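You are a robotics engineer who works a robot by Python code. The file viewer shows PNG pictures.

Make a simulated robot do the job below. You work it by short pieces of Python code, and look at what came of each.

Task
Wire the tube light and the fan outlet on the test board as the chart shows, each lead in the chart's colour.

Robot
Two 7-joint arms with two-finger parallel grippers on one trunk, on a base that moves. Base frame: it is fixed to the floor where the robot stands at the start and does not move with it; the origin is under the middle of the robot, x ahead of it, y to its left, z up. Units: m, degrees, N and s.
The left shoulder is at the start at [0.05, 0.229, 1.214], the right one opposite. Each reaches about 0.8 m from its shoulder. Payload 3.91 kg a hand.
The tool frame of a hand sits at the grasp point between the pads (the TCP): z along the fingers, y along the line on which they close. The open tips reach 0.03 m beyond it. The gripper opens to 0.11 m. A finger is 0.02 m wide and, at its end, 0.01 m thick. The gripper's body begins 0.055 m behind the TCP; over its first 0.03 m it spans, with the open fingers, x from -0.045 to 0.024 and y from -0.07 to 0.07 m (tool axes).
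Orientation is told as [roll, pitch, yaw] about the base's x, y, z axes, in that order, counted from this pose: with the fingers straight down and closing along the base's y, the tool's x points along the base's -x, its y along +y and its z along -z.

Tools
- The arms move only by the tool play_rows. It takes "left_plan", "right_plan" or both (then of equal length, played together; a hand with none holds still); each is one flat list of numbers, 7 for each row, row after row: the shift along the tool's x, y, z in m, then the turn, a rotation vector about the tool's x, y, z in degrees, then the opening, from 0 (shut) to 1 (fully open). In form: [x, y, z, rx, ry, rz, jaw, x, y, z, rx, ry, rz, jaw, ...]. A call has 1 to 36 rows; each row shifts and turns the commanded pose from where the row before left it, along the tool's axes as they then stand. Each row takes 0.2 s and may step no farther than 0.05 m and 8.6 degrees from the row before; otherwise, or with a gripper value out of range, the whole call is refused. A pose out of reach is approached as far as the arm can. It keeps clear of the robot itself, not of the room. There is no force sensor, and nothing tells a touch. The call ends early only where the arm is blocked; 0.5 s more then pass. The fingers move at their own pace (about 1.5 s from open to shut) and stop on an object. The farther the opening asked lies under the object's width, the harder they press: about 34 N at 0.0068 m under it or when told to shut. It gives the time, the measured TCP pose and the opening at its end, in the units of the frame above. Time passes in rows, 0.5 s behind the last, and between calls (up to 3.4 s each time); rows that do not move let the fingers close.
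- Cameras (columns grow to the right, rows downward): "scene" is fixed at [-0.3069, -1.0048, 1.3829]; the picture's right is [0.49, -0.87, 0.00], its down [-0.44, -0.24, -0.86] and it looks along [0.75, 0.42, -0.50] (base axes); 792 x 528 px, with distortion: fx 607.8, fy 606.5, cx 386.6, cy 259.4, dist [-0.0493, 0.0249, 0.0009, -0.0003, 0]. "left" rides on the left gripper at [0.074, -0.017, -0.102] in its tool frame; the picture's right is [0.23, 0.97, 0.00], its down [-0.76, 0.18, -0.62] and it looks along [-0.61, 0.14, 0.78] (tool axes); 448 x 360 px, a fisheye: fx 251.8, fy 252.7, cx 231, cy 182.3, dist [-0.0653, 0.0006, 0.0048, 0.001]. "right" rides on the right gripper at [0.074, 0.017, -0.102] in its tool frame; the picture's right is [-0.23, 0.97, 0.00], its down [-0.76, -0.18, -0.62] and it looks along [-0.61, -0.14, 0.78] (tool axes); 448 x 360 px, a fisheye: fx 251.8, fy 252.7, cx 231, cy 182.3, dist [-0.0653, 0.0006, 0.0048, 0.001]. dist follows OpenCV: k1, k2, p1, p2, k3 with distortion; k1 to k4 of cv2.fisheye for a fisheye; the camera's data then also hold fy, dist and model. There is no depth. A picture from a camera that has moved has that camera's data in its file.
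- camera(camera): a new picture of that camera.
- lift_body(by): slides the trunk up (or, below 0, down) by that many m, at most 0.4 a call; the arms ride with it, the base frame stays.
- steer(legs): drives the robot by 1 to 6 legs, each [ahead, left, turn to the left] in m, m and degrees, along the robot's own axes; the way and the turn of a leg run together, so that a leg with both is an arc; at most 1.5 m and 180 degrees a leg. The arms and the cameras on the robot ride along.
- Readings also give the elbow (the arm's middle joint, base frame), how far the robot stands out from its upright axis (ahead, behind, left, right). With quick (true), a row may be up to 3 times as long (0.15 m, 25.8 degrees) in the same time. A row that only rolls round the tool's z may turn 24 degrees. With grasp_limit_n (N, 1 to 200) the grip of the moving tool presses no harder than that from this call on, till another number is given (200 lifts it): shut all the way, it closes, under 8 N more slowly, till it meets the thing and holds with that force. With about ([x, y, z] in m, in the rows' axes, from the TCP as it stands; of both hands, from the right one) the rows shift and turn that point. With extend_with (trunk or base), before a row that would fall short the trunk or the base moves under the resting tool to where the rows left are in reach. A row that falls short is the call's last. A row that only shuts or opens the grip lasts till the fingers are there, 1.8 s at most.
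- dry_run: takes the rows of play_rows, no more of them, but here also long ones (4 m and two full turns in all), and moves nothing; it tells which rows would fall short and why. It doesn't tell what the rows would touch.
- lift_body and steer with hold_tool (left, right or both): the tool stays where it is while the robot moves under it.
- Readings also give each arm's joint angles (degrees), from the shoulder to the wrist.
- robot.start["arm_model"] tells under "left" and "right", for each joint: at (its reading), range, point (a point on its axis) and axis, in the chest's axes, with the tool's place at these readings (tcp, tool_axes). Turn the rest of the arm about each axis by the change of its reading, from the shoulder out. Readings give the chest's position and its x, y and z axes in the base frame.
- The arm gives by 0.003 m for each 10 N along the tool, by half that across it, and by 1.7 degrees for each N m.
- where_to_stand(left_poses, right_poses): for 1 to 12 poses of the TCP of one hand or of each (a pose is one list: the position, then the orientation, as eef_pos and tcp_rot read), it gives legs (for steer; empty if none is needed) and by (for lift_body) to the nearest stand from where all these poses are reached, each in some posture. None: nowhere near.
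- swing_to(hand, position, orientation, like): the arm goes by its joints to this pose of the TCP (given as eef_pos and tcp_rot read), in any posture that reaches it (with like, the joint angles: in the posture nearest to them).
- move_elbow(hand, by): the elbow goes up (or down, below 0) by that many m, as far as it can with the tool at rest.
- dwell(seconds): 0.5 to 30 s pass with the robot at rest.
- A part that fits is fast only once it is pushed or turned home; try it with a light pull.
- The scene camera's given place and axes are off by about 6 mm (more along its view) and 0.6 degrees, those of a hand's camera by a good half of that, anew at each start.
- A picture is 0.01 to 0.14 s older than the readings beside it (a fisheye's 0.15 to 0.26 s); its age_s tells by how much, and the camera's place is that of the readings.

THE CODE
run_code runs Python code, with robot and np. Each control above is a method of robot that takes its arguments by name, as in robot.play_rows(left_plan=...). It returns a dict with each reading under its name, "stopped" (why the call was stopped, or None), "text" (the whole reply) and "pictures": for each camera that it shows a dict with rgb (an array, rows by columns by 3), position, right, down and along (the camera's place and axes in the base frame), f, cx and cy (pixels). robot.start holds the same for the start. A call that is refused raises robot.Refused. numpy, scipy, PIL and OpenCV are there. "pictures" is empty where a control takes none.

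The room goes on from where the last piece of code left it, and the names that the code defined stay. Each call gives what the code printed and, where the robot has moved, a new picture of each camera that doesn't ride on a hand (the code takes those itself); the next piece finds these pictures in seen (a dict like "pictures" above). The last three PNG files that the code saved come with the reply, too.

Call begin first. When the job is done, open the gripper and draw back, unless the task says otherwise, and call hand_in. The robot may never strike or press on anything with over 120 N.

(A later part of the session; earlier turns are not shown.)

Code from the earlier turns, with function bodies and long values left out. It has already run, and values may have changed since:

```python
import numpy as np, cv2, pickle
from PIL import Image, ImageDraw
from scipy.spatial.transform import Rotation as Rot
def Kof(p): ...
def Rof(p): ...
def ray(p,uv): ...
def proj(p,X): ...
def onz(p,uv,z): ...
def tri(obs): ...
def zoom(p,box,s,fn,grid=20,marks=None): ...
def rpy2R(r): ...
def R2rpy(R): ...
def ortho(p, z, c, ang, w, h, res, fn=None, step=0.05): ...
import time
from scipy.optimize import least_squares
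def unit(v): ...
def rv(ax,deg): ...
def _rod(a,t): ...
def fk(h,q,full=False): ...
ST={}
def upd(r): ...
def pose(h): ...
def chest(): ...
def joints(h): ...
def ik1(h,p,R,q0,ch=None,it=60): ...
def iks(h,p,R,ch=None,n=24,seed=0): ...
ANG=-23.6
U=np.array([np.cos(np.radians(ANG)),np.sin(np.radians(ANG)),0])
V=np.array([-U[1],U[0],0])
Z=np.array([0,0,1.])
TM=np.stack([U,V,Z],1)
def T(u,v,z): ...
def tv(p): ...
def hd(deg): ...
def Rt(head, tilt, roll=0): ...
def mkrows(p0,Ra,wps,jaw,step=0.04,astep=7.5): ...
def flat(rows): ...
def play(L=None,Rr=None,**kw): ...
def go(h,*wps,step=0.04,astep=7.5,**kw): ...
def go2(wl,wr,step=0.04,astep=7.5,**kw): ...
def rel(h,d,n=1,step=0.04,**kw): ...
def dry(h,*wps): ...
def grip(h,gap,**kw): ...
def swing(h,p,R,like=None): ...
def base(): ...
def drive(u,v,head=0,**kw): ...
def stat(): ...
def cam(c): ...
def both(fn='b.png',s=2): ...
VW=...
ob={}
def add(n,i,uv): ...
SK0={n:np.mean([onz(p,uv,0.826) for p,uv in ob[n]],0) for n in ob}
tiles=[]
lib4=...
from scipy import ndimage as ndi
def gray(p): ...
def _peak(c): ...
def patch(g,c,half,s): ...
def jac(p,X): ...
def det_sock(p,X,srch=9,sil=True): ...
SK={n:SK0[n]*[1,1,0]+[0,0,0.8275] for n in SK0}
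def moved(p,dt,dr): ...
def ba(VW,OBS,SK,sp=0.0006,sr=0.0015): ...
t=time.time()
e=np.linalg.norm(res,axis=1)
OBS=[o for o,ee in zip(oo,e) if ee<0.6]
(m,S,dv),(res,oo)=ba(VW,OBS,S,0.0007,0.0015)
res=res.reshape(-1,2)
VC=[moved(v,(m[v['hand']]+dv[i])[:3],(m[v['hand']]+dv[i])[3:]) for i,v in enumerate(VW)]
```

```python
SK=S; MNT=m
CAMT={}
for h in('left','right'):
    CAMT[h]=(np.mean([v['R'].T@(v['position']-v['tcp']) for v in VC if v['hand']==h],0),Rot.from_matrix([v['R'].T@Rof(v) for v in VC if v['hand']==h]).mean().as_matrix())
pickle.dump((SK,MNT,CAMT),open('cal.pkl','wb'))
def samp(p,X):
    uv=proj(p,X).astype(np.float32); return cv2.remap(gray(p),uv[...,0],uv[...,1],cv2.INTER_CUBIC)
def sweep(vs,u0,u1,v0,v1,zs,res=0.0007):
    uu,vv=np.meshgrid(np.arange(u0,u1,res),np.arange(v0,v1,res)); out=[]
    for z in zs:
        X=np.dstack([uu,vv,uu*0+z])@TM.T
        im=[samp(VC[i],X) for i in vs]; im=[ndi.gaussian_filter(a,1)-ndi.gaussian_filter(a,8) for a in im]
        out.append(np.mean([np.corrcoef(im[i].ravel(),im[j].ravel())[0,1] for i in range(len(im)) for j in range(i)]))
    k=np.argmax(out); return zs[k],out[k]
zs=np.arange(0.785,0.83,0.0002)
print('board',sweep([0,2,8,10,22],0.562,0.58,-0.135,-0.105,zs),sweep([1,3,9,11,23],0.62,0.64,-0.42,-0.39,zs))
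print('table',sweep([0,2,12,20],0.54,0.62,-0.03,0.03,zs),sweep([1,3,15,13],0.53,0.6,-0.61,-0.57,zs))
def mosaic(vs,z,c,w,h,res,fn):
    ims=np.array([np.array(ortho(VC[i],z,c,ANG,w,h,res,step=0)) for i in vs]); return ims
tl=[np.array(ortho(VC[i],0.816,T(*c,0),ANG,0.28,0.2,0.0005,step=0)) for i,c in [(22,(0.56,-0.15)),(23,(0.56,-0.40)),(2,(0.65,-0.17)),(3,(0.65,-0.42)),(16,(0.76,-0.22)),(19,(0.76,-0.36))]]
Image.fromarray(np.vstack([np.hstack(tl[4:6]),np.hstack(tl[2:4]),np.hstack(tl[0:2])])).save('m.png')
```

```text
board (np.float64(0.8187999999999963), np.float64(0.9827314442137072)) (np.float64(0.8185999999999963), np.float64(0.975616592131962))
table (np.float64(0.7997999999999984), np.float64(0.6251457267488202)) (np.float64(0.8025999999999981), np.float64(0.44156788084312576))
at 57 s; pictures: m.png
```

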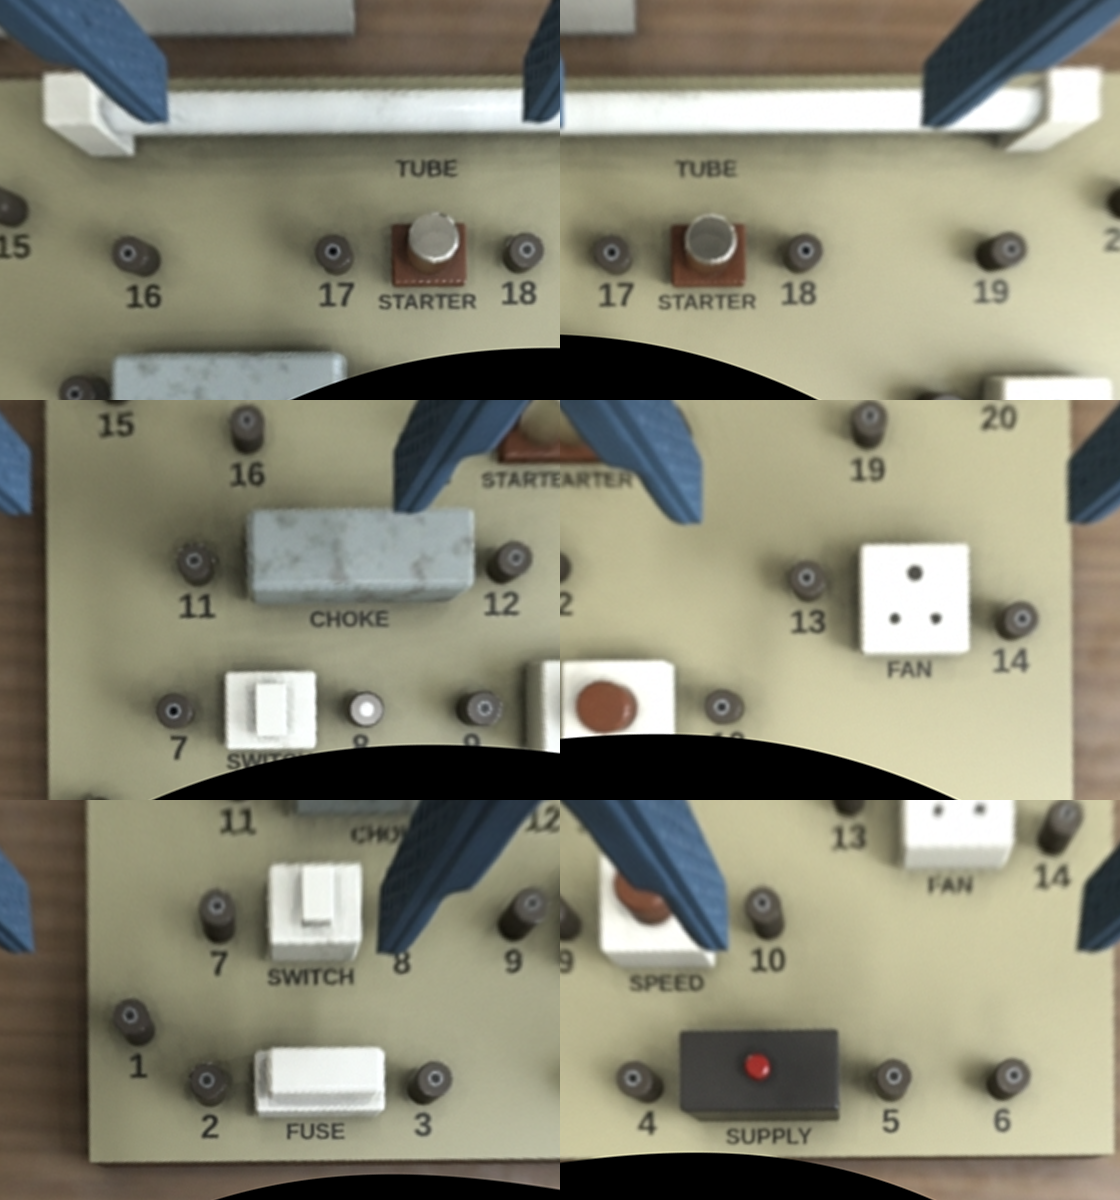

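```python
lib5=r'''
def moved(p,dt,dr):
    R=Rof(p); q=dict(p); q['position']=p['position']+R@dt; R2=R@Rot.from_rotvec(dr).as_matrix()
    q['right'],q['down'],q['along']=R2.T; return q
def setpose(p,pos,R):
    q=dict(p); q['position']=np.array(pos); q['right'],q['down'],q['along']=R.T
    if 'hand' in q:
        t,Rc=CAMT[q['hand']]; q['R']=R@Rc.T; q['tcp']=q['position']-q['R']@t
    return q
def cam(c):
    p=robot.camera(camera=c)['pictures'][c]
    if c=='scene': return p
    p['hand']=c; q=moved(p,MNT[c][:3],MNT[c][3:]); tp,tR=pose(c); t,Rc=CAMT[c]
    R1=Rof(q); d=Rot.from_matrix((tR@Rc)@R1.T).as_rotvec(); R=Rot.from_rotvec(0.2*d).as_matrix()@R1
    pos=0.5*q['position']+0.5*(tp+R@Rc.T@t)
    q=setpose(q,pos,R); q['gap']=ST[c+'_finger_gap']; return q
def toolcam(p):
    q=dict(p); t,Rc=CAMT[p['hand']]; q['position']=t; q['right'],q['down'],q['along']=Rc.T; return q
def both(fn='b.png',s=2,rows=360):
    a,b=cam('left'),cam('right')
    if fn: Image.fromarray(np.hstack([a['rgb'],b['rgb']])[:rows]).resize((int(896*s),int(rows*s)),Image.BICUBIC).save(fn)
    return a,b
def plane_img(p,o,ex,ey,xr,yr,res,step=0.01,lab=0.02):
    xs=np.arange(xr[0],xr[1],res); ys=np.arange(yr[1],yr[0],-res); xx,yy=np.meshgrid(xs,ys)
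    X=o+xx[...,None]*ex+yy[...,None]*ey; uv=proj(p,X).astype(np.float32)
    im=Image.fromarray(cv2.remap(p['rgb'],uv[...,0],uv[...,1],cv2.INTER_CUBIC)); d=ImageDraw.Draw(im)
    if step:
        for x in np.arange(np.ceil(xr[0]/step),xr[1]/step)*step:
            for y in np.arange(np.ceil(yr[0]/step),yr[1]/step)*step:
                a=(x-xr[0])/res; b=(yr[1]-y)/res; d.line([a-2,b,a+2,b],fill=(0,255,255)); d.line([a,b-2,a,b+2],fill=(0,255,255))
        for x in np.arange(np.ceil(xr[0]/lab),xr[1]/lab)*lab: d.text(((x-xr[0])/res-8,2),'%d'%round(x*1000),fill=(255,0,255))
        for y in np.arange(np.ceil(yr[0]/lab),yr[1]/lab)*lab: d.text((2,(yr[1]-y)/res-5),'%d'%round(y*1000),fill=(255,0,255))
    return im
def hcat(ims,fn=None):
    ims=[np.array(i) for i in ims]; H=max(i.shape[0] for i in ims)
    o=np.hstack([np.pad(i,((0,H-i.shape[0]),(0,2),(0,0))) for i in ims])
    if fn: Image.fromarray(o).save(fn)
    return o
def vcat(ims,fn=None):
    ims=[np.array(i) for i in ims]; W=max(i.shape[1] for i in ims)
    o=np.vstack([np.pad(i,((0,2),(0,W-i.shape[1]),(0,0))) for i in ims])
    if fn: Image.fromarray(o).save(fn)
    return o
ZB=0.8187; ZT=0.8007; ZS=0.8311
'''
open('lib.py','a').write(lib5); exec(lib5)
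go2([(T(0.6,-0.12,1.0),Rt(0,0)),(T(0.70,-0.22,1.0),Rt(-50,0),0.014/0.11)],[(T(0.55,-0.44,1.0),Rt(0,30)),(T(0.57,-0.37,1.05),Rt(35,65))])
upd(robot.dwell(seconds=1))
a,b=both(); stat()
p,R=a['tcp'],a['R']
plane_img(b,p,R[:,0],-R[:,2],(-0.1,0.14),(-0.05,0.2),0.0004).save('g.png')
```

```text
time: 59.7
left_eef_pos: [0.5232, -0.4086, 0.9992]
left_tcp_rot: [0.3, 0.2, -45.2]
left_finger_gap: 0.0229
left_joint angles: [90.4, 31.0, -95.3, 95.0, -90.1, 85.3, -137.8]
left_elbow: [0.4901, -0.1156, 1.2162]
right_eef_pos: [0.3442, -0.6014, 1.0175]
right_tcp_rot: [3.4, -42.5, -13.2]
right_finger_gap: 0.1102
right_joint angles: [109.4, 47.0, -126.0, 143.8, -146.4, 66.2, -77.3]
right_elbow: [0.109, -0.8381, 1.2792]
right hand out of reach, approached as far as the arm can: row 10 (row 10: joint 4 at its end (1 is at the shoulder); short by 0.006 m and 4.0 degrees)
left joints allow a turn abo
left uvz [ 0.6432 -0.1652  0.9992] z [-0.  0. -1.] x [-0.93  0.37  0.  ] gap 0.0145 q [  90.   31.  -95.   95.  -90.   85. -138.] elb [0.5  0.09 1.22]
right uvz [ 0.5562 -0.4134  1.0175] z [ 0.65  0.18 -0.74] x [-0.73 -0.13 -0.68] gap 0.1102 q [ 109.   47. -126.  144. -146.   66.  -77.] elb [ 0.44 -0.72  1.28]
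base [ 0.169  -0.2797  0.5   ] chest z 1.2151 out [0.522, 0.295, 0.434, 0.515] t 60.8
at 61 s; pictures: scene, b.png, g.png
```

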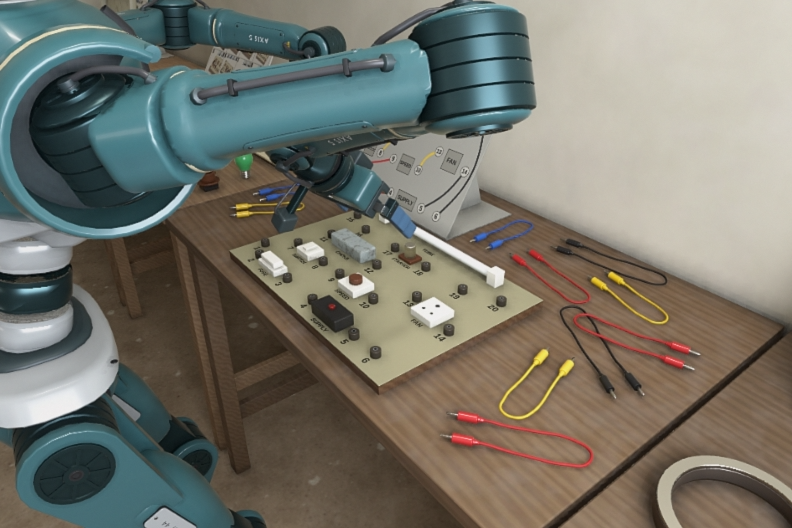

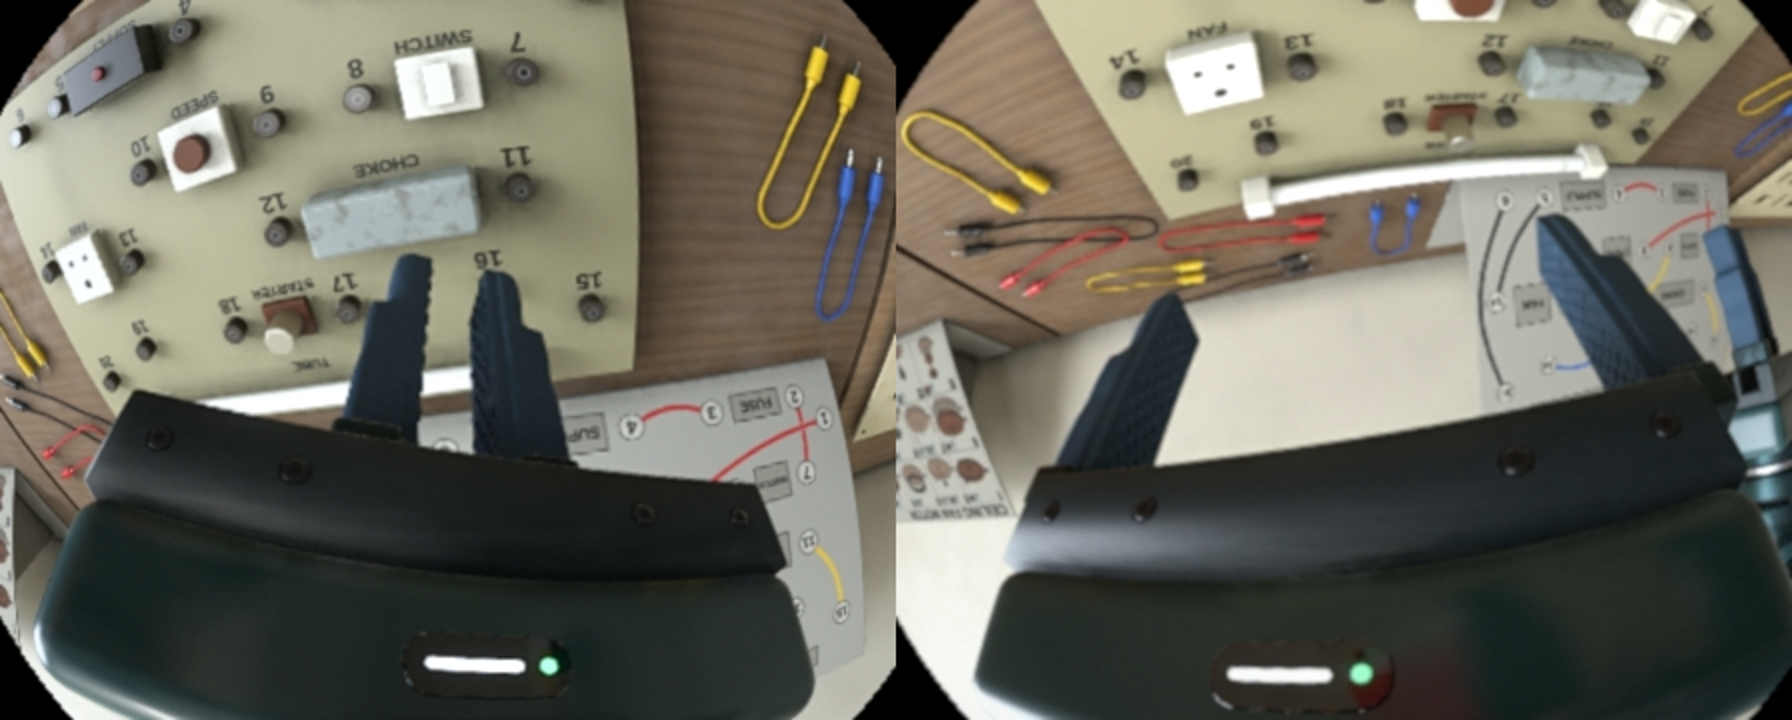

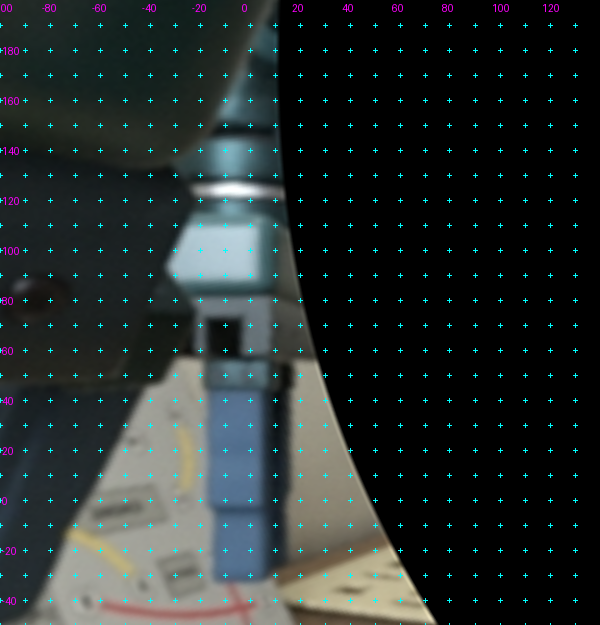

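```python
sc=cam('scene')
p,R=b['tcp'],b['R']
g1=plane_img(sc,p,R[:,0],-R[:,2],(-0.1,0.14),(-0.05,0.2),0.0004)
ims=[plane_img(VC[i],T(*c,ZT+0.006),-V,U,(-0.07,0.07),(-0.06,0.06),0.00025) for i,c in [(20,(0.62,0.11)),(15,(0.545,-0.63))]]
hcat([g1]+ims,'g.png');
```

```text
at 61 s; pictures: g.png
```

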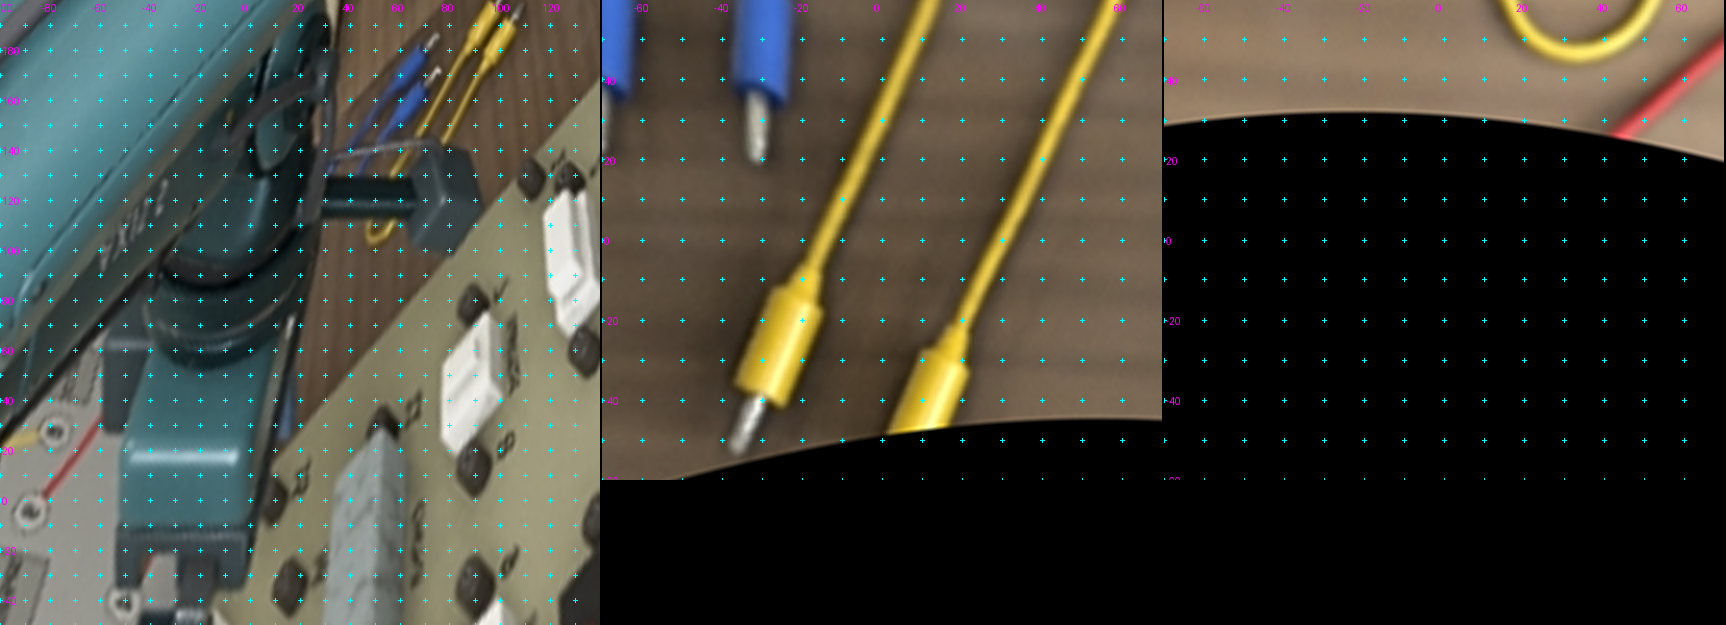

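```python
go2([(T(0.62,-0.02,1.12),Rt(-15,45),0.3)],[(T(0.62,-0.54,1.12),Rt(15,45),0.3)])
drive(0.14,-0.28)
stat()
cp,cR=chest()
for h in('left','right'):
    qa=joints(h); qb=qa.copy(); qb[4]+=180; qb[5]*=-1; qb[6]+=180
    for s in np.linspace(0,1,7):
        x,R=fk(h,qa+(qb-qa)*s); print(h,tv(cR@x+cp).round(2),tv(cR@R[:,2]).round(2))
```

```text
left uvz [ 0.5869 -0.0191  1.1221] z [ 0.68 -0.18 -0.71] x [-0.68  0.19 -0.71] gap 0.0334 q [  96.   78.  -86.  133. -114.   62. -134.] elb [0.27 0.25 1.22]
right uvz [ 0.592  -0.543   1.1188] z [ 0.68  0.18 -0.71] x [-0.68 -0.18 -0.71] gap 0.0325 q [ 126.   77. -119.  133. -113.   56. -131.] elb [ 0.27 -0.81  1.25]
base [ 0.1428 -0.282   0.3   ] chest z 1.2143 out [0.482, 0.295, 0.59, 0.593] t 63.7
left [ 0.59 -0.02  1.12] [ 0.68 -0.18 -0.71]
left [ 0.55 -0.11  1.15] [ 0.47 -0.66 -0.58]
left [ 0.54 -0.15  1.22] [ 0.41 -0.89 -0.21]
left [ 0.57 -0.14  1.28] [ 0.57 -0.81  0.1 ]
left [ 0.61 -0.09  1.28] [ 0.82 -0.56  0.1 ]
left [ 0.63 -0.04  1.21] [ 0.92 -0.31 -0.24]
left [ 0.59 -0.02  1.12] [ 0.68 -0.18 -0.71]
right [ 0.59 -0.54  1.12] [ 0.68  0.18 -0.71]
right [ 0.55 -0.46  1.14] [ 0.49  0.62 -0.62]
right [ 0.54 -0.42  1.2 ] [ 0.44  0.85 -0.3 ]
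right [ 0.57 -0.42  1.25] [ 0.59  0.81 -0.02]
right [ 0.62 -0.47  1.25] [ 0.82  0.58 -0.  ]
right [ 0.63 -0.52  1.2 ] [ 0.9   0.32 -0.29]
right [ 0.59 -0.54  1.12] [ 0.68  0.18 -0.71]
at 64 s; pictures: scene
```

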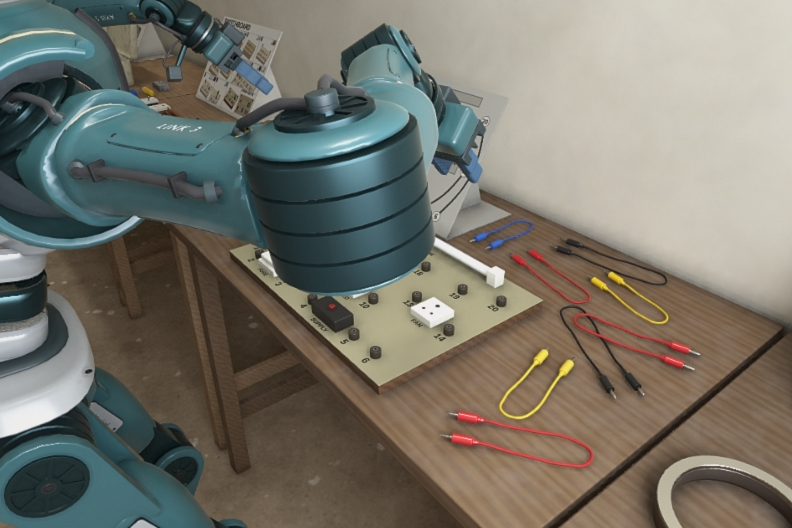

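```python
def jswing(h,W):
    for q in W:
        cp,cR=chest(); x,R=fk(h,q)
        try: swing(h,cR@x+cp,cR@R,like=q)
        except robot.Refused as e: print(e); return False
    return True
for h in('left','right'):
    qa=joints(h); qb=qa.copy(); qb[4]+=180; qb[5]*=-1; qb[6]+=180
    jswing(h,[qa+(qb-qa)*s for s in (0.3,0.7,1)])
stat()
wl=[(T(0.62,0.12,0.95),Rt(0,10))]
print(dry('left',*wl))
```

```text
left uvz [ 0.5893 -0.0191  1.1251] z [ 0.68 -0.19 -0.71] x [-0.68  0.19 -0.71] gap 0.0334 q [ 91.  78. -82. 133.  66. -63.  46.] elb [0.28 0.25 1.22]
right uvz [ 0.5924 -0.5415  1.1181] z [ 0.68  0.18 -0.71] x [-0.68 -0.18 -0.71] gap 0.0325 q [ 114.   78. -107.  133.   65.  -58.   49.] elb [ 0.27 -0.81  1.24]
base [ 0.1427 -0.2821  0.3   ] chest z 1.2173 out [0.483, 0.295, 0.591, 0.593] t 77.4
every row is in reach
at 77 s; pictures: scene
```

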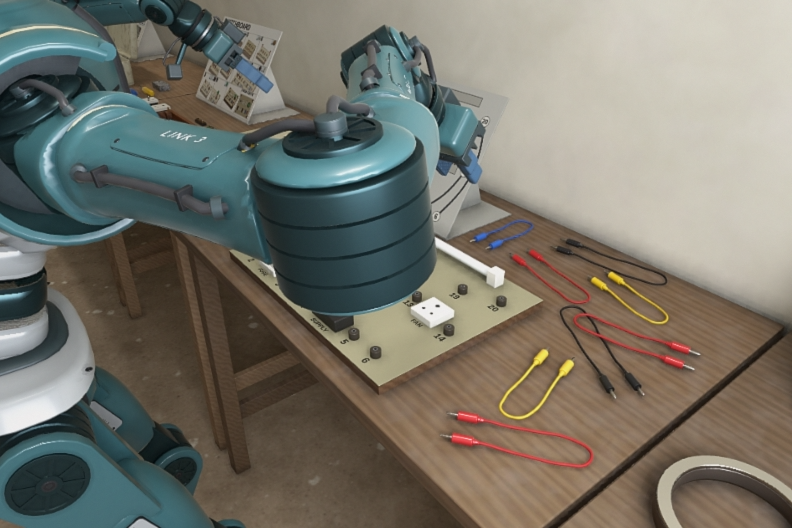

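```python
go2([(T(0.68,0.12,0.93),Rt(0,5),0.6)],[(T(0.68,-0.36,1.05),Rt(10,60),1)])
a,b=both(None); stat()
i1=plane_img(a,T(0,0,ZT+0.0065),-V,U,(-0.23,-0.03),(0.60,0.85),0.0003)
i2=zoom(b,(100,40,400,240),3,None,0).rotate(180)
hcat([i1,i2],'g.png');
```

```text
left uvz [0.6779 0.122  0.9296] z [ 0.08  0.   -1.  ] x [-1.   -0.   -0.08] gap 0.0664 q [ 79.  56. -91.  74.  85. -74.  19.] elb [0.38 0.19 1.18]
right uvz [ 0.6796 -0.3639  1.051 ] z [ 0.85  0.15 -0.5 ] x [-0.49 -0.09 -0.87] gap 0.1096 q [  96.   35. -110.  117.   22.  -66.   96.] elb [ 0.46 -0.67  1.24]
base [ 0.1427 -0.2821  0.3   ] chest z 1.2172 out [0.579, 0.295, 0.532, 0.46] t 79.3
at 79 s; pictures: scene, g.png
```

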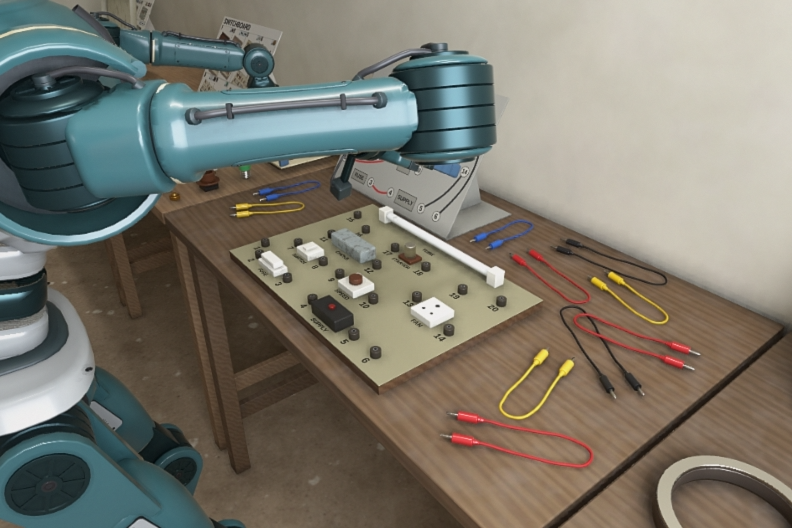

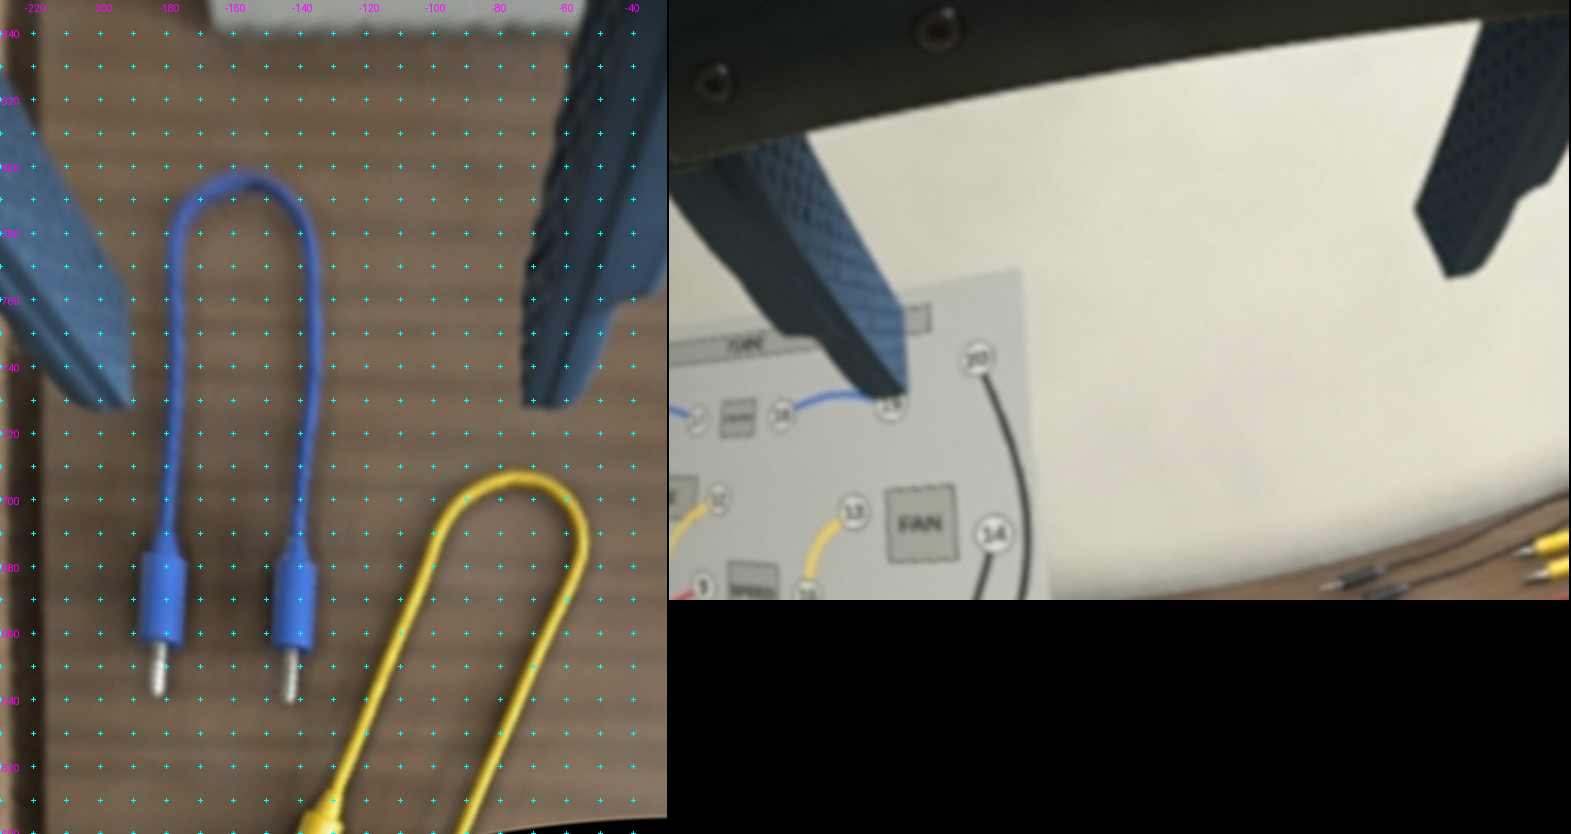

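```python
lib6=r'''
RB,LB,RP,LP=0.0065,0.026,0.002,0.016
def hand_boxes(gap):
    g=gap/2; B=[]
    for s in(1,-1):
        B.append(([-.0105,min(s*g,s*(g+.0105)),.003],[.0105,max(s*g,s*(g+.0105)),.0305]))
        B.append(([-.0115,min(s*g,s*(g+.018)),-.055],[.0115,max(s*g,s*(g+.018)),.003]))
    B.append(([-.024,-.075,-.12],[.024,.075,-.055]))
    return B
def occluded(p,X,hands,mg=0.0003):
    X=np.atleast_2d(X); occ=np.zeros(len(X),bool)
    for tp,R,gap in hands:
        o=(p['position']-tp)@R; e=(X-tp)@R; d=e-o; d[np.abs(d)<1e-9]=1e-9
        for lo,hi in hand_boxes(gap):
            t1=(np.array(lo)-mg-o)/d; t2=(np.array(hi)+mg-o)/d
            tn=np.minimum(t1,t2).max(1); tf=np.maximum(t1,t2).min(1)
            occ|=(tn<tf)&(tn<1)&(tf>0)
    return occ
def contour(p,F,a):
    # F: centre of the body's front face, a: toward the pin tip. gives points, outward directions, kinds
    w=unit(F-a*0.008-p['position']); e1=unit(np.cross(a,w)); e2=np.cross(e1,a)  # e2: away from the camera
    ca=w@a; P=[];N=[];K=[]
    for sg in(1,-1):
        for s in np.linspace(0.002,LB-0.002,10): P.append(F-a*s+sg*RB*e1);N.append(sg*e1);K.append(0)
        s0=0.002+max(0,ca)/np.sqrt(1-ca*ca+1e-6)*RB
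        for s in np.linspace(0.002,LP-0.003,9):
            if s>=s0: P.append(F+a*s+sg*RP*e1);N.append(sg*e1);K.append(1)
    sf=-np.sign(ca)
    for y in(-.8,-.65,-.5,.5,.65,.8):
        z=np.sqrt(1-y*y)
        P.append(F+RB*(y*e1+sf*z*e2)); N.append(a+e1*y/z*abs(ca));K.append(2)
    for y in(-.85,-.72,.72,.85):
        z=np.sqrt(1-y*y)
        P.append(F-a*LB+RB*(y*e1-sf*z*e2)); N.append(-a+e1*y/z*abs(ca));K.append(3)
    ap=unit(a-w*ca)
    for t in(-.6,0,.6):
        n=np.cos(t)*ap+np.sin(t)*e1; P.append(F+a*(LP-RP)+RP*n);N.append(n);K.append(4)
    return np.array(P),np.array(N),np.array(K)
def _feat(p):
    if '_f' not in p:
        f=np.log(p['rgb'].astype(np.float32)+12); L=f.mean(2,keepdims=True); p['_f']=np.dstack([L,1.6*(f-L)]).astype(np.float32)
    return p['_f']
def edges(p,P,N,rad):
    c=proj(p,P); n=proj(p,P+N*1e-4)-c; n/=np.linalg.norm(n,axis=1)[:,None]; t=np.c_[-n[:,1],n[:,0]]
    k=np.arange(-rad-.5,rad+.51,0.25); f=_feat(p); pr=0
    for o in(-.7,0,.7):
        G=(c[:,None]+n[:,None]*k[None,:,None]+t[:,None]*o).astype(np.float32)
        pr=pr+cv2.remap(f,G[...,0],G[...,1],cv2.INTER_CUBIC)/3
    g=np.linalg.norm(pr[:,4:]-pr[:,:-4],axis=2); kk=k[2:-2]
    sc=g*np.exp(-.5*(kk/(rad*.9))**2); j=sc.argmax(1); ok=(j>0)&(j<len(kk)-1); j=np.clip(j,1,len(kk)-2); i=np.arange(len(j))
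    den=g[i,j-1]-2*g[i,j]+g[i,j+1]; off=np.clip(np.where(den<-1e-6,.5*(g[i,j-1]-g[i,j+1])/np.minimum(den,-1e-6),0),-2,2)
    d=kk[j]+.25*off
    ok&=(c[:,0]>2)&(c[:,0]<f.shape[1]-3)&(c[:,1]>2)&(c[:,1]<f.shape[0]-3)
    return c+n*d[:,None],n,np.clip(g[i,j]/0.15,0,1)*ok
def fit_plug(views,F,a,hands=(),prior=None,rads=(4,3,2.5,2,1.5,1.5),sF=0.004,sa=0.2):
    F0=np.array(F);a0=unit(a);F=F0.copy();a=a0.copy()
    for rad in rads:
        D=[]
        for p in views:
            P,N,K=contour(p,F,a); E,n,w=edges(p,P,N,rad); w=w*~occluded(p,P,hands); D.append((p,P,E,n,w,K))
        b1=unit(np.cross(a,[.3,.5,.8])); b2=np.cross(a,b1); nv=len(views)
        def mk(x):
            Q=Rot.from_rotvec(x[3]*b1+x[4]*b2).as_matrix(); return F+x[:3],Q@a,Q
        def f(x):
            F1,a1,Q=mk(x); r=[]
            for k,(p,P,E,n,w,K) in enumerate(D):
                grow=np.where((K==1)|(K==4),x[5+2*k],x[6+2*k])
                r.append((((proj(p,(P-F)@Q.T+F1)-E)*n).sum(1)+grow)*w/0.35)
            r+=[(F1-F0)/sF,(a1-a0)/sa,x[5:]/0.25]
            if prior: r.append(prior(F1,a1))
            return np.concatenate(r)
        s=least_squares(f,np.zeros(5+2*nv),x_scale=np.r_[[1e-3]*3,.03,.03,[1]*2*nv],loss='soft_l1',f_scale=1.0,max_nfev=15)
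        F,a,_=mk(s.x)
    C=np.linalg.inv(s.jac.T@s.jac); Jt=np.c_[np.eye(3),LP*np.cross(b1,a),LP*np.cross(b2,a)]
    info=dict(n=[int((d[4]>.3).sum()) for d in D],npin=[int(((d[4]>.3)&(d[5]==1)).sum()) for d in D],sd=np.sqrt(np.diag(TM.T@Jt@C[:5,:5]@Jt.T@TM))*1000,rms=float(np.sqrt(np.mean(s.fun[np.abs(s.fun)>0]**2))*.35))
    return F,a,info
def overlay(p,plugs=(),socks=(),c=None,half=0.035,size=440,hands=(),pts=()):
    # upright pinhole crop about c
    if c is None: c=plugs[0][0]
    w=unit(c-p['position']); up=Z if abs(w[2])<0.93 else U; ex=unit(np.cross(w,up)); ey=np.cross(ex,w); res=2*half/size
    im=plane_img(p,c,ex,ey,(-half,half),(-half,half),res,0); d=ImageDraw.Draw(im); D=np.linalg.norm(c-p['position'])
    def px(X):
        r=np.atleast_2d(X)-p['position']; r=r*(D/(r@w))[:,None]; return np.c_[(r@ex+half)/res,(half-r@ey)/res]
    for F,a in plugs:
        P,N,K=contour(p,F,a); oc=occluded(p,P,hands)
        for q,o in zip(px(P),oc): d.ellipse([q[0]-1,q[1]-1,q[0]+1,q[1]+1],fill=(255,0,255) if o else (0,255,0))
    for S in socks:
        t=np.linspace(0,2*np.pi,12,endpoint=False)
        for q in px(S+0.0034*np.c_[np.cos(t),np.sin(t),0*t]): d.ellipse([q[0]-.7,q[1]-.7,q[0]+.7,q[1]+.7],fill=(0,255,255))
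    for X in pts:
        q=px(X)[0]; d.line([q[0]-4,q[1],q[0]+4,q[1]],fill=(255,128,0)); d.line([q[0],q[1]-4,q[0],q[1]+4],fill=(255,128,0))
    return im
def hs(*vs): return [(v['tcp'],v['R'],v['gap']) for v in vs if 'tcp' in v]
def on_table(F,a): return np.array([(F[2]-ZT-RB)/0.0003,a[2]/0.02])
def head_of(a): t=tv(a); return np.degrees(np.arctan2(t[1],t[0]))
# clearance model
def hand_pts(gap=0.025):
    B=[([-.01,-gap/2-.011,.003],[.01,gap/2+.011,.03]),([-.011,-gap/2-.018,-.055],[.011,gap/2+.018,.003]),([-.045,-.08,-.118],[.026,.08,-.055]),([-.04,-.04,-.24],[.04,.04,-.118]),([.026,-.04,-.14],[.102,.04,-.095])]
    P=[]
    for lo,hi in B:
        ax=[np.linspace(l,h,max(2,int((h-l)/0.012)+1)) for l,h in zip(lo,hi)]
        G=np.stack(np.meshgrid(*ax),-1).reshape(-1,3); s=((G==np.array(lo))|(G==np.array(hi))).any(1); P.append(G[s])
    return np.concatenate(P),B
def sdf_box(X,lo,hi):
    c=(np.array(lo)+hi)/2; q=np.abs(X-c)-(np.array(hi)-c); return np.linalg.norm(np.maximum(q,0),axis=1)+np.minimum(q.max(1),0)
def hand_gap(p1,R1,p2,R2,g1=0.025,g2=0.025):
    P1,B1=hand_pts(g1);P2,B2=hand_pts(g2)
    X=(P1@R1.T+p1-p2)@R2; Y=(P2@R2.T+p2-p1)@R1
    return min(min(sdf_box(X,*b).min() for b in B2),min(sdf_box(Y,*b).min() for b in B1))
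OBST={'table':([.45,-1.3,.7],[1.2,.8,ZT]),'board':([.475,-.535,.7],[.82,-.05,ZB]),'fuse':([.499,-.198,.7],[.53,-.137,.843]),'supply':([.496,-.402,.7],[.536,-.328,.847]),
'switch':([.576,-.186,.7],[.613,-.143,.84]),'speed':([.571,-.339,.7],[.62,-.29,.846]),'choke':([.644,-.256,.7],[.686,-.153,.845]),'fan':([.621,-.48,.7],[.673,-.428,.835]),
'starter':([.714,-.312,.7],[.747,-.275,.86]),'tube':([.78,-.47,.7],[.812,-.12,.853]),'chart':([.835,-.255,.7],[1.05,.175,.9]),'chart2':([.87,-.255,.7],[1.05,.175,1.0]),'chart3':([.905,-.255,.7],[1.05,.175,1.12]),'wall':([1.1,-2,.7],[1.3,2,2])}
DONE=set()
def env_gap(p,R,gap=0.025,skip=(),top=3):
    X=tv(hand_pts(gap)[0]@R.T+p); o=[(round(float(sdf_box(X,*b).min()),4),k) for k,b in OBST.items() if k not in skip]
    for n in DONE:
        if n in skip: continue
        s=tv(SK[n]); o.append((round(float(sdf_box(X,[s[0]-.007,s[1]-.007,.7],[s[0]+.007,s[1]+.007,.875]).min()),4),n))
    return sorted(o,key=lambda t:t[0])[:top]
'''
open('lib.py','a').write(lib6); exec(lib6)
F,ax,inf=fit_plug([a],T(0.657,0.182,ZT+RB),-U,hs(a),on_table); print(tv(F),tv(ax),inf)
F2,ax2,inf=fit_plug([a,VC[20],VC[18]],T(0.6555,0.1425,ZT+RB),-U,hs(a)); print(tv(F2),tv(ax2),inf)
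hcat([overlay(a,[(F,ax)]),overlay(a,[(F2,ax2)]),overlay(VC[20],[(F2,ax2)])],'g.png')
print('chart',[tv(tri([(VC[4],u1),(VC[16],u2)])[0]) for u1,u2 in []])
ims=[plane_img(VC[i],T(0,0,ZT),-V,U,(-0.25,0.45),(0.70,1.15),0.001,0.05,0.05) for i in (18,19)]
hcat(ims,'h.png');
```

```text
[0.6575 0.1818 0.8072] [-0.9987  0.0509 -0.0054] {'n': [51], 'npin': [18], 'sd': array([0.2074, 0.1984, 0.4384]), 'rms': 0.2961055454112689}
[0.6579 0.1428 0.8025] [-0.9963  0.0128  0.0846] {'n': [51, 51, 0], 'npin': [18, 18, 0], 'sd': array([0.2403, 0.1795, 0.4348]), 'rms': 0.5248800473571529}
chart []
at 79 s; pictures: g.png, h.png
```

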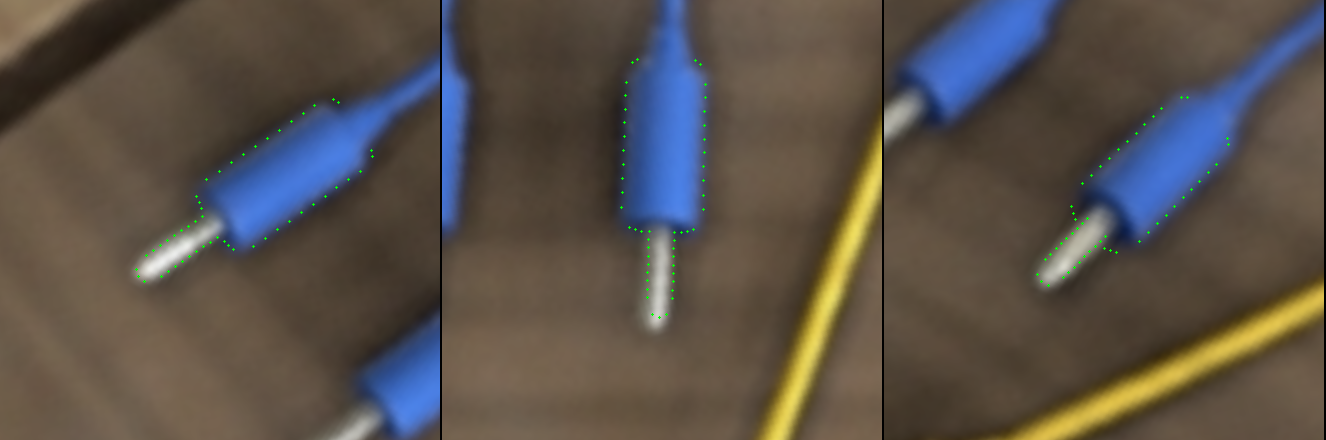

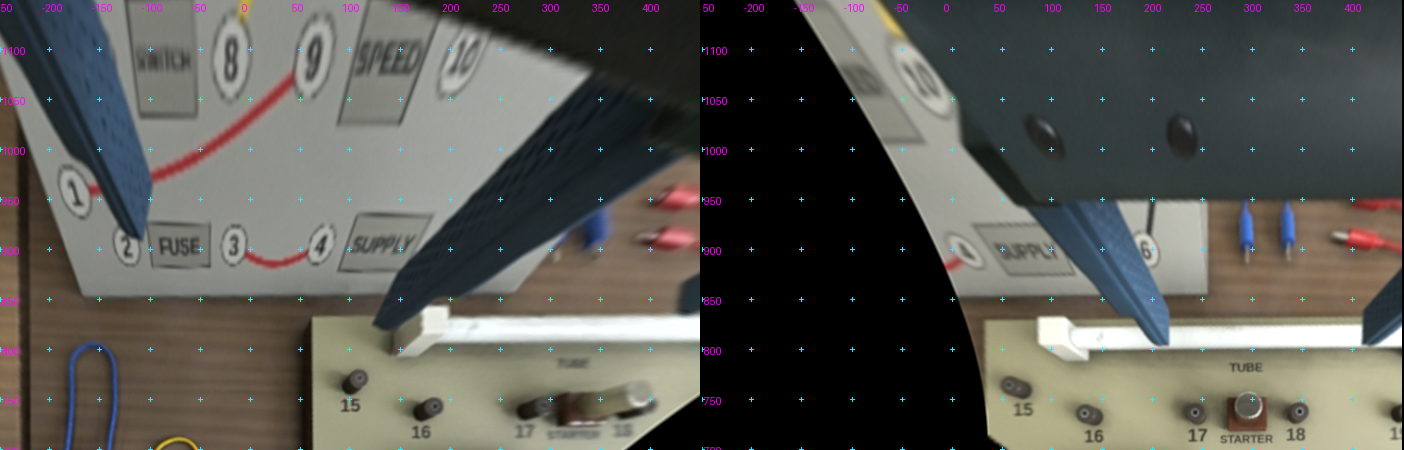

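```python
lib7=r'''
def refine(p,skip=(),hands=(),sp=0.0008,sr=0.001,verbose=False):
    ob=[]
    for n in SK:
        if n in DONE or n in skip: continue
        if (SK[n]-p['position'])@p['along']<0.02 or occluded(p,SK[n],list(hands)+hs(p),0.002)[0]: continue
        d=det_sock(p,SK[n],srch=4,sil=False)
        if d and d[2]>0.6 and d[3]>1.1: ob.append((n,d[0],d[2]))
    if not ob: q=dict(p); q['socks']={}; return q
    X=np.array([SK[o[0]] for o in ob]); uv=np.array([o[1] for o in ob])
    def f(x): return np.r_[(proj(moved(p,x[:3],x[3:]),X)-uv).ravel()/0.15,x[:3]/sp,x[3:]/sr]
    s=least_squares(f,np.zeros(6),x_scale=1e-3,loss='cauchy',f_scale=2.5)
    q=moved(p,s.x[:3],s.x[3:]); q=setpose(q,q['position'],Rof(q)); e=np.linalg.norm(proj(q,X)-uv,axis=1)
    q['socks']={o[0]:round(float(ee),2) for o,ee in zip(ob,e)}; q['shift']=tv(q['position']-p['position'])*1000
    if verbose: print(p['hand'],q['socks'],'shift mm',q['shift'].round(1),'rot',np.degrees(s.x[3:]).round(2))
    return q
def settle(): upd(robot.dwell(seconds=0.5))
'''
open('lib.py','a').write(lib7); exec(lib7)
vs=[refine(a,verbose=True)]
for pos,o in [((0.66,0.07,0.88),(30,25)),((0.68,0.16,0.88),(-30,25)),((0.70,0.14,0.885),(0,0))]:
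    go('left',(T(*pos),Rt(*o))); settle(); vs.append(refine(cam('left'),verbose=True))
for F0 in (T(0.657,0.182,ZT+RB),T(0.6555,0.1425,ZT+RB)):
    F2,ax2,inf=fit_plug(vs,F0,-U,hs(*vs[:1])); print(tv(F2),tv(ax2),inf)
hcat([overlay(v,[(F2,ax2)]) for v in vs],'g.png');
```

```text
left {15: 0.01} shift mm [ 0.1 -0.2  0.3] rot [-0.   -0.01 -0.01]
[0.659  0.1814 0.8068] [-0.9983  0.0566  0.0107] {'n': [51, 48, 51, 51], 'npin': [18, 18, 18, 18], 'sd': array([0.1029, 0.0943, 0.233 ]), 'rms': 0.5889290151454676}
[0.6568 0.1415 0.8068] [-0.9986  0.0482  0.0218] {'n': [51, 51, 51, 50], 'npin': [18, 18, 18, 17], 'sd': array([0.0837, 0.0729, 0.1556]), 'rms': 0.6416986345638584}
at 87 s; pictures: scene, g.png
```

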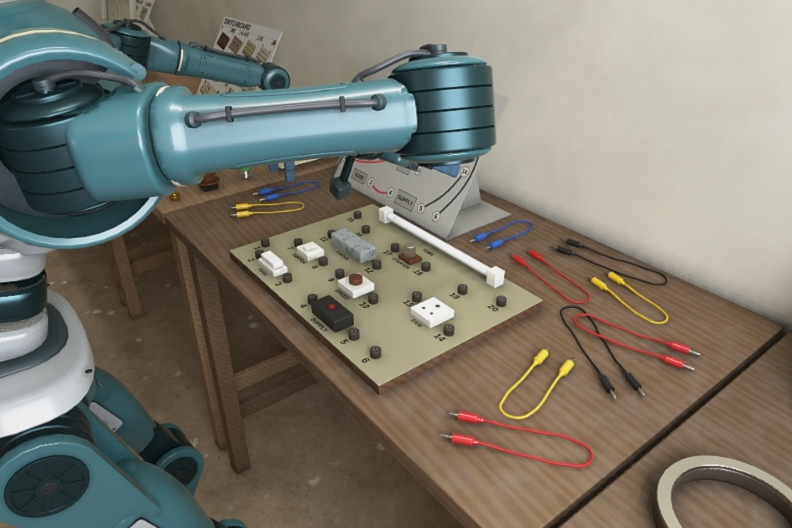

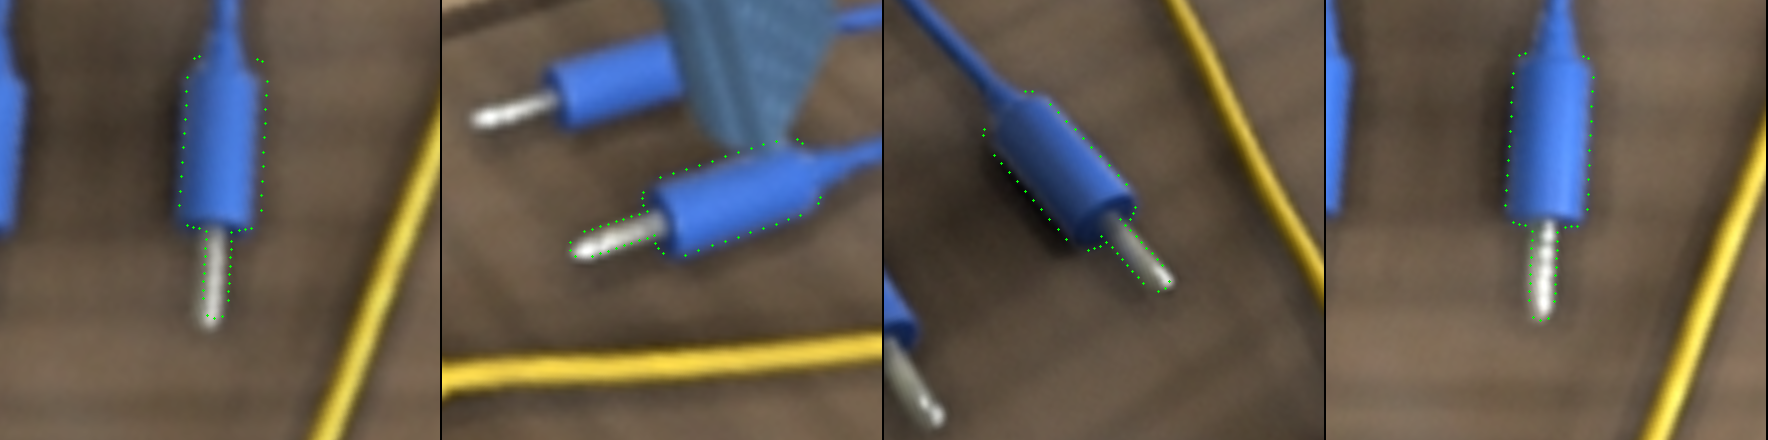

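```python
lib8=r'''
def top_pick(h,F,a,tilt=0,s=0.013,open_=0.024,fn='g.png',close=True):
    # hand straight down (or tilted along the plug), fingers closing across the plug
    def target(F,a):
        hh=head_of(a); cur=head_of(-pose(h)[1][:,0])
        hh=min([hh,hh+180,hh-180],key=lambda t:abs(t-cur))
        R=Rt(hh,tilt); g=F-a*s; g[2]=ZT+0.002+0.01*abs(np.sin(np.radians(tilt)))
        return g-R[:,2]*0.03,R
    p,R=target(F,a)
    if not go(h,(p+Z*0.028,R,open_/0.11)): return None
    settle(); v=cam(h); F,a,inf=fit_plug([v],F,a,hs(v),on_table); print('plug',tv(F),head_of(a).round(1),inf)
    i1=overlay(v,[(F,a)],hands=hs(v),half=0.045)
    p,R=target(F,a); p0,R0_=pose(h); d=p-v['tcp']
    go(h,(p0+d*[1,1,0],R,None,1),(p0+d,R,None,4))
    if close: print('gap',grip(h,0))
    v=cam(h); hcat([i1,overlay(v,[(F,a)],hands=hs(v),half=0.045)],fn); print('tcp',tv(v['tcp']),'want',tv(p))
    return F,a
'''
open('lib.py','a').write(lib8); exec(lib8)
r=top_pick('left',F2,ax2)
```

```text
plug [0.6574 0.1415 0.8071] 176.6 {'n': [51], 'npin': [18], 'sd': array([0.1823, 0.0917, 0.4434]), 'rms': 0.2927643539873488}
gap 0.0105
tcp [0.6699 0.144  0.8347] want [0.6704 0.1408 0.8327]
at 90 s; pictures: scene, g.png
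```

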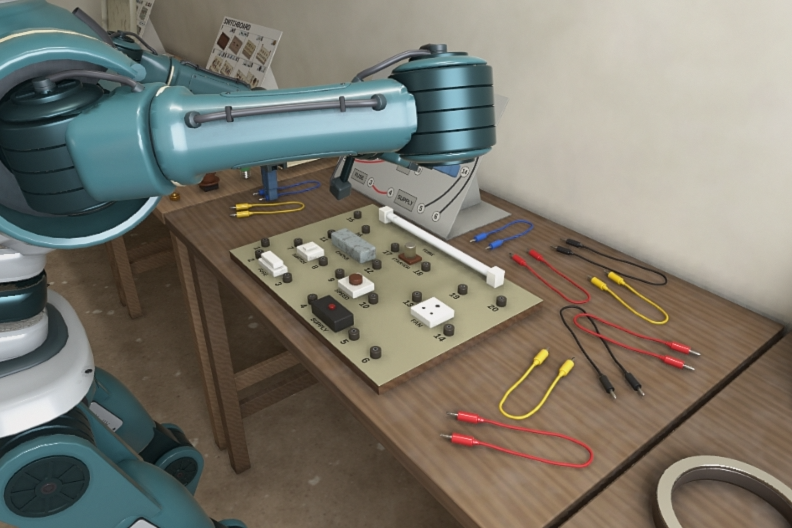

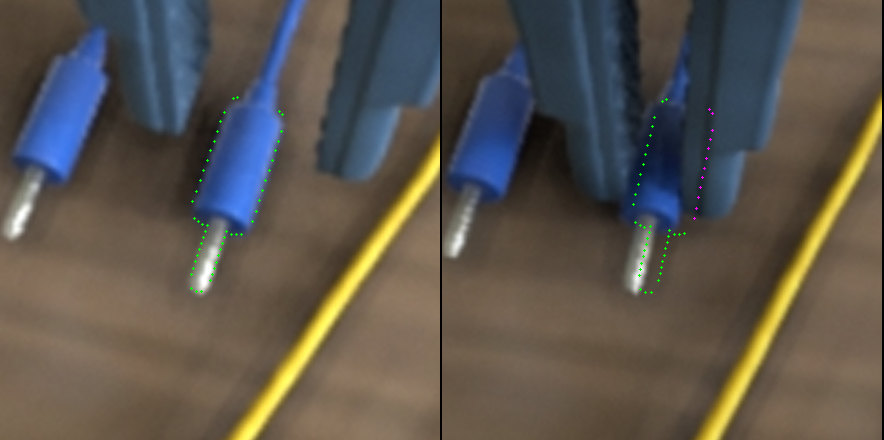

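```python
RB=0.006
p,R=pose('left')
go('left',(p+Z*0.10+U*0.02,R),(p+Z*0.34,R),step=0.025)
go2([(T(0.60,-0.10,1.24),Rt(-40,35))],[(T(0.56,-0.36,1.03),Rt(45,35),0.5)],step=0.025)
upd(robot.dwell(seconds=2))
a,b=both(); stat()
```

```text
left uvz [ 0.5989 -0.1001  1.2377] z [ 0.44 -0.37 -0.82] x [-0.63  0.52 -0.57] gap 0.0105 q [112.  58. -82. 113. 101. -76.  19.] elb [0.36 0.2  1.28]
right uvz [ 0.5605 -0.3553  1.0281] z [ 0.41  0.41 -0.82] x [-0.58 -0.58 -0.58] gap 0.0548 q [ 111.   43. -120.  128.   64.  -43.   53.] elb [ 0.42 -0.71  1.29]
base [ 0.1427 -0.2821  0.3   ] chest z 1.2142 out [0.487, 0.295, 0.546, 0.498] t 98.5
at 99 s; pictures: scene, b.png
```

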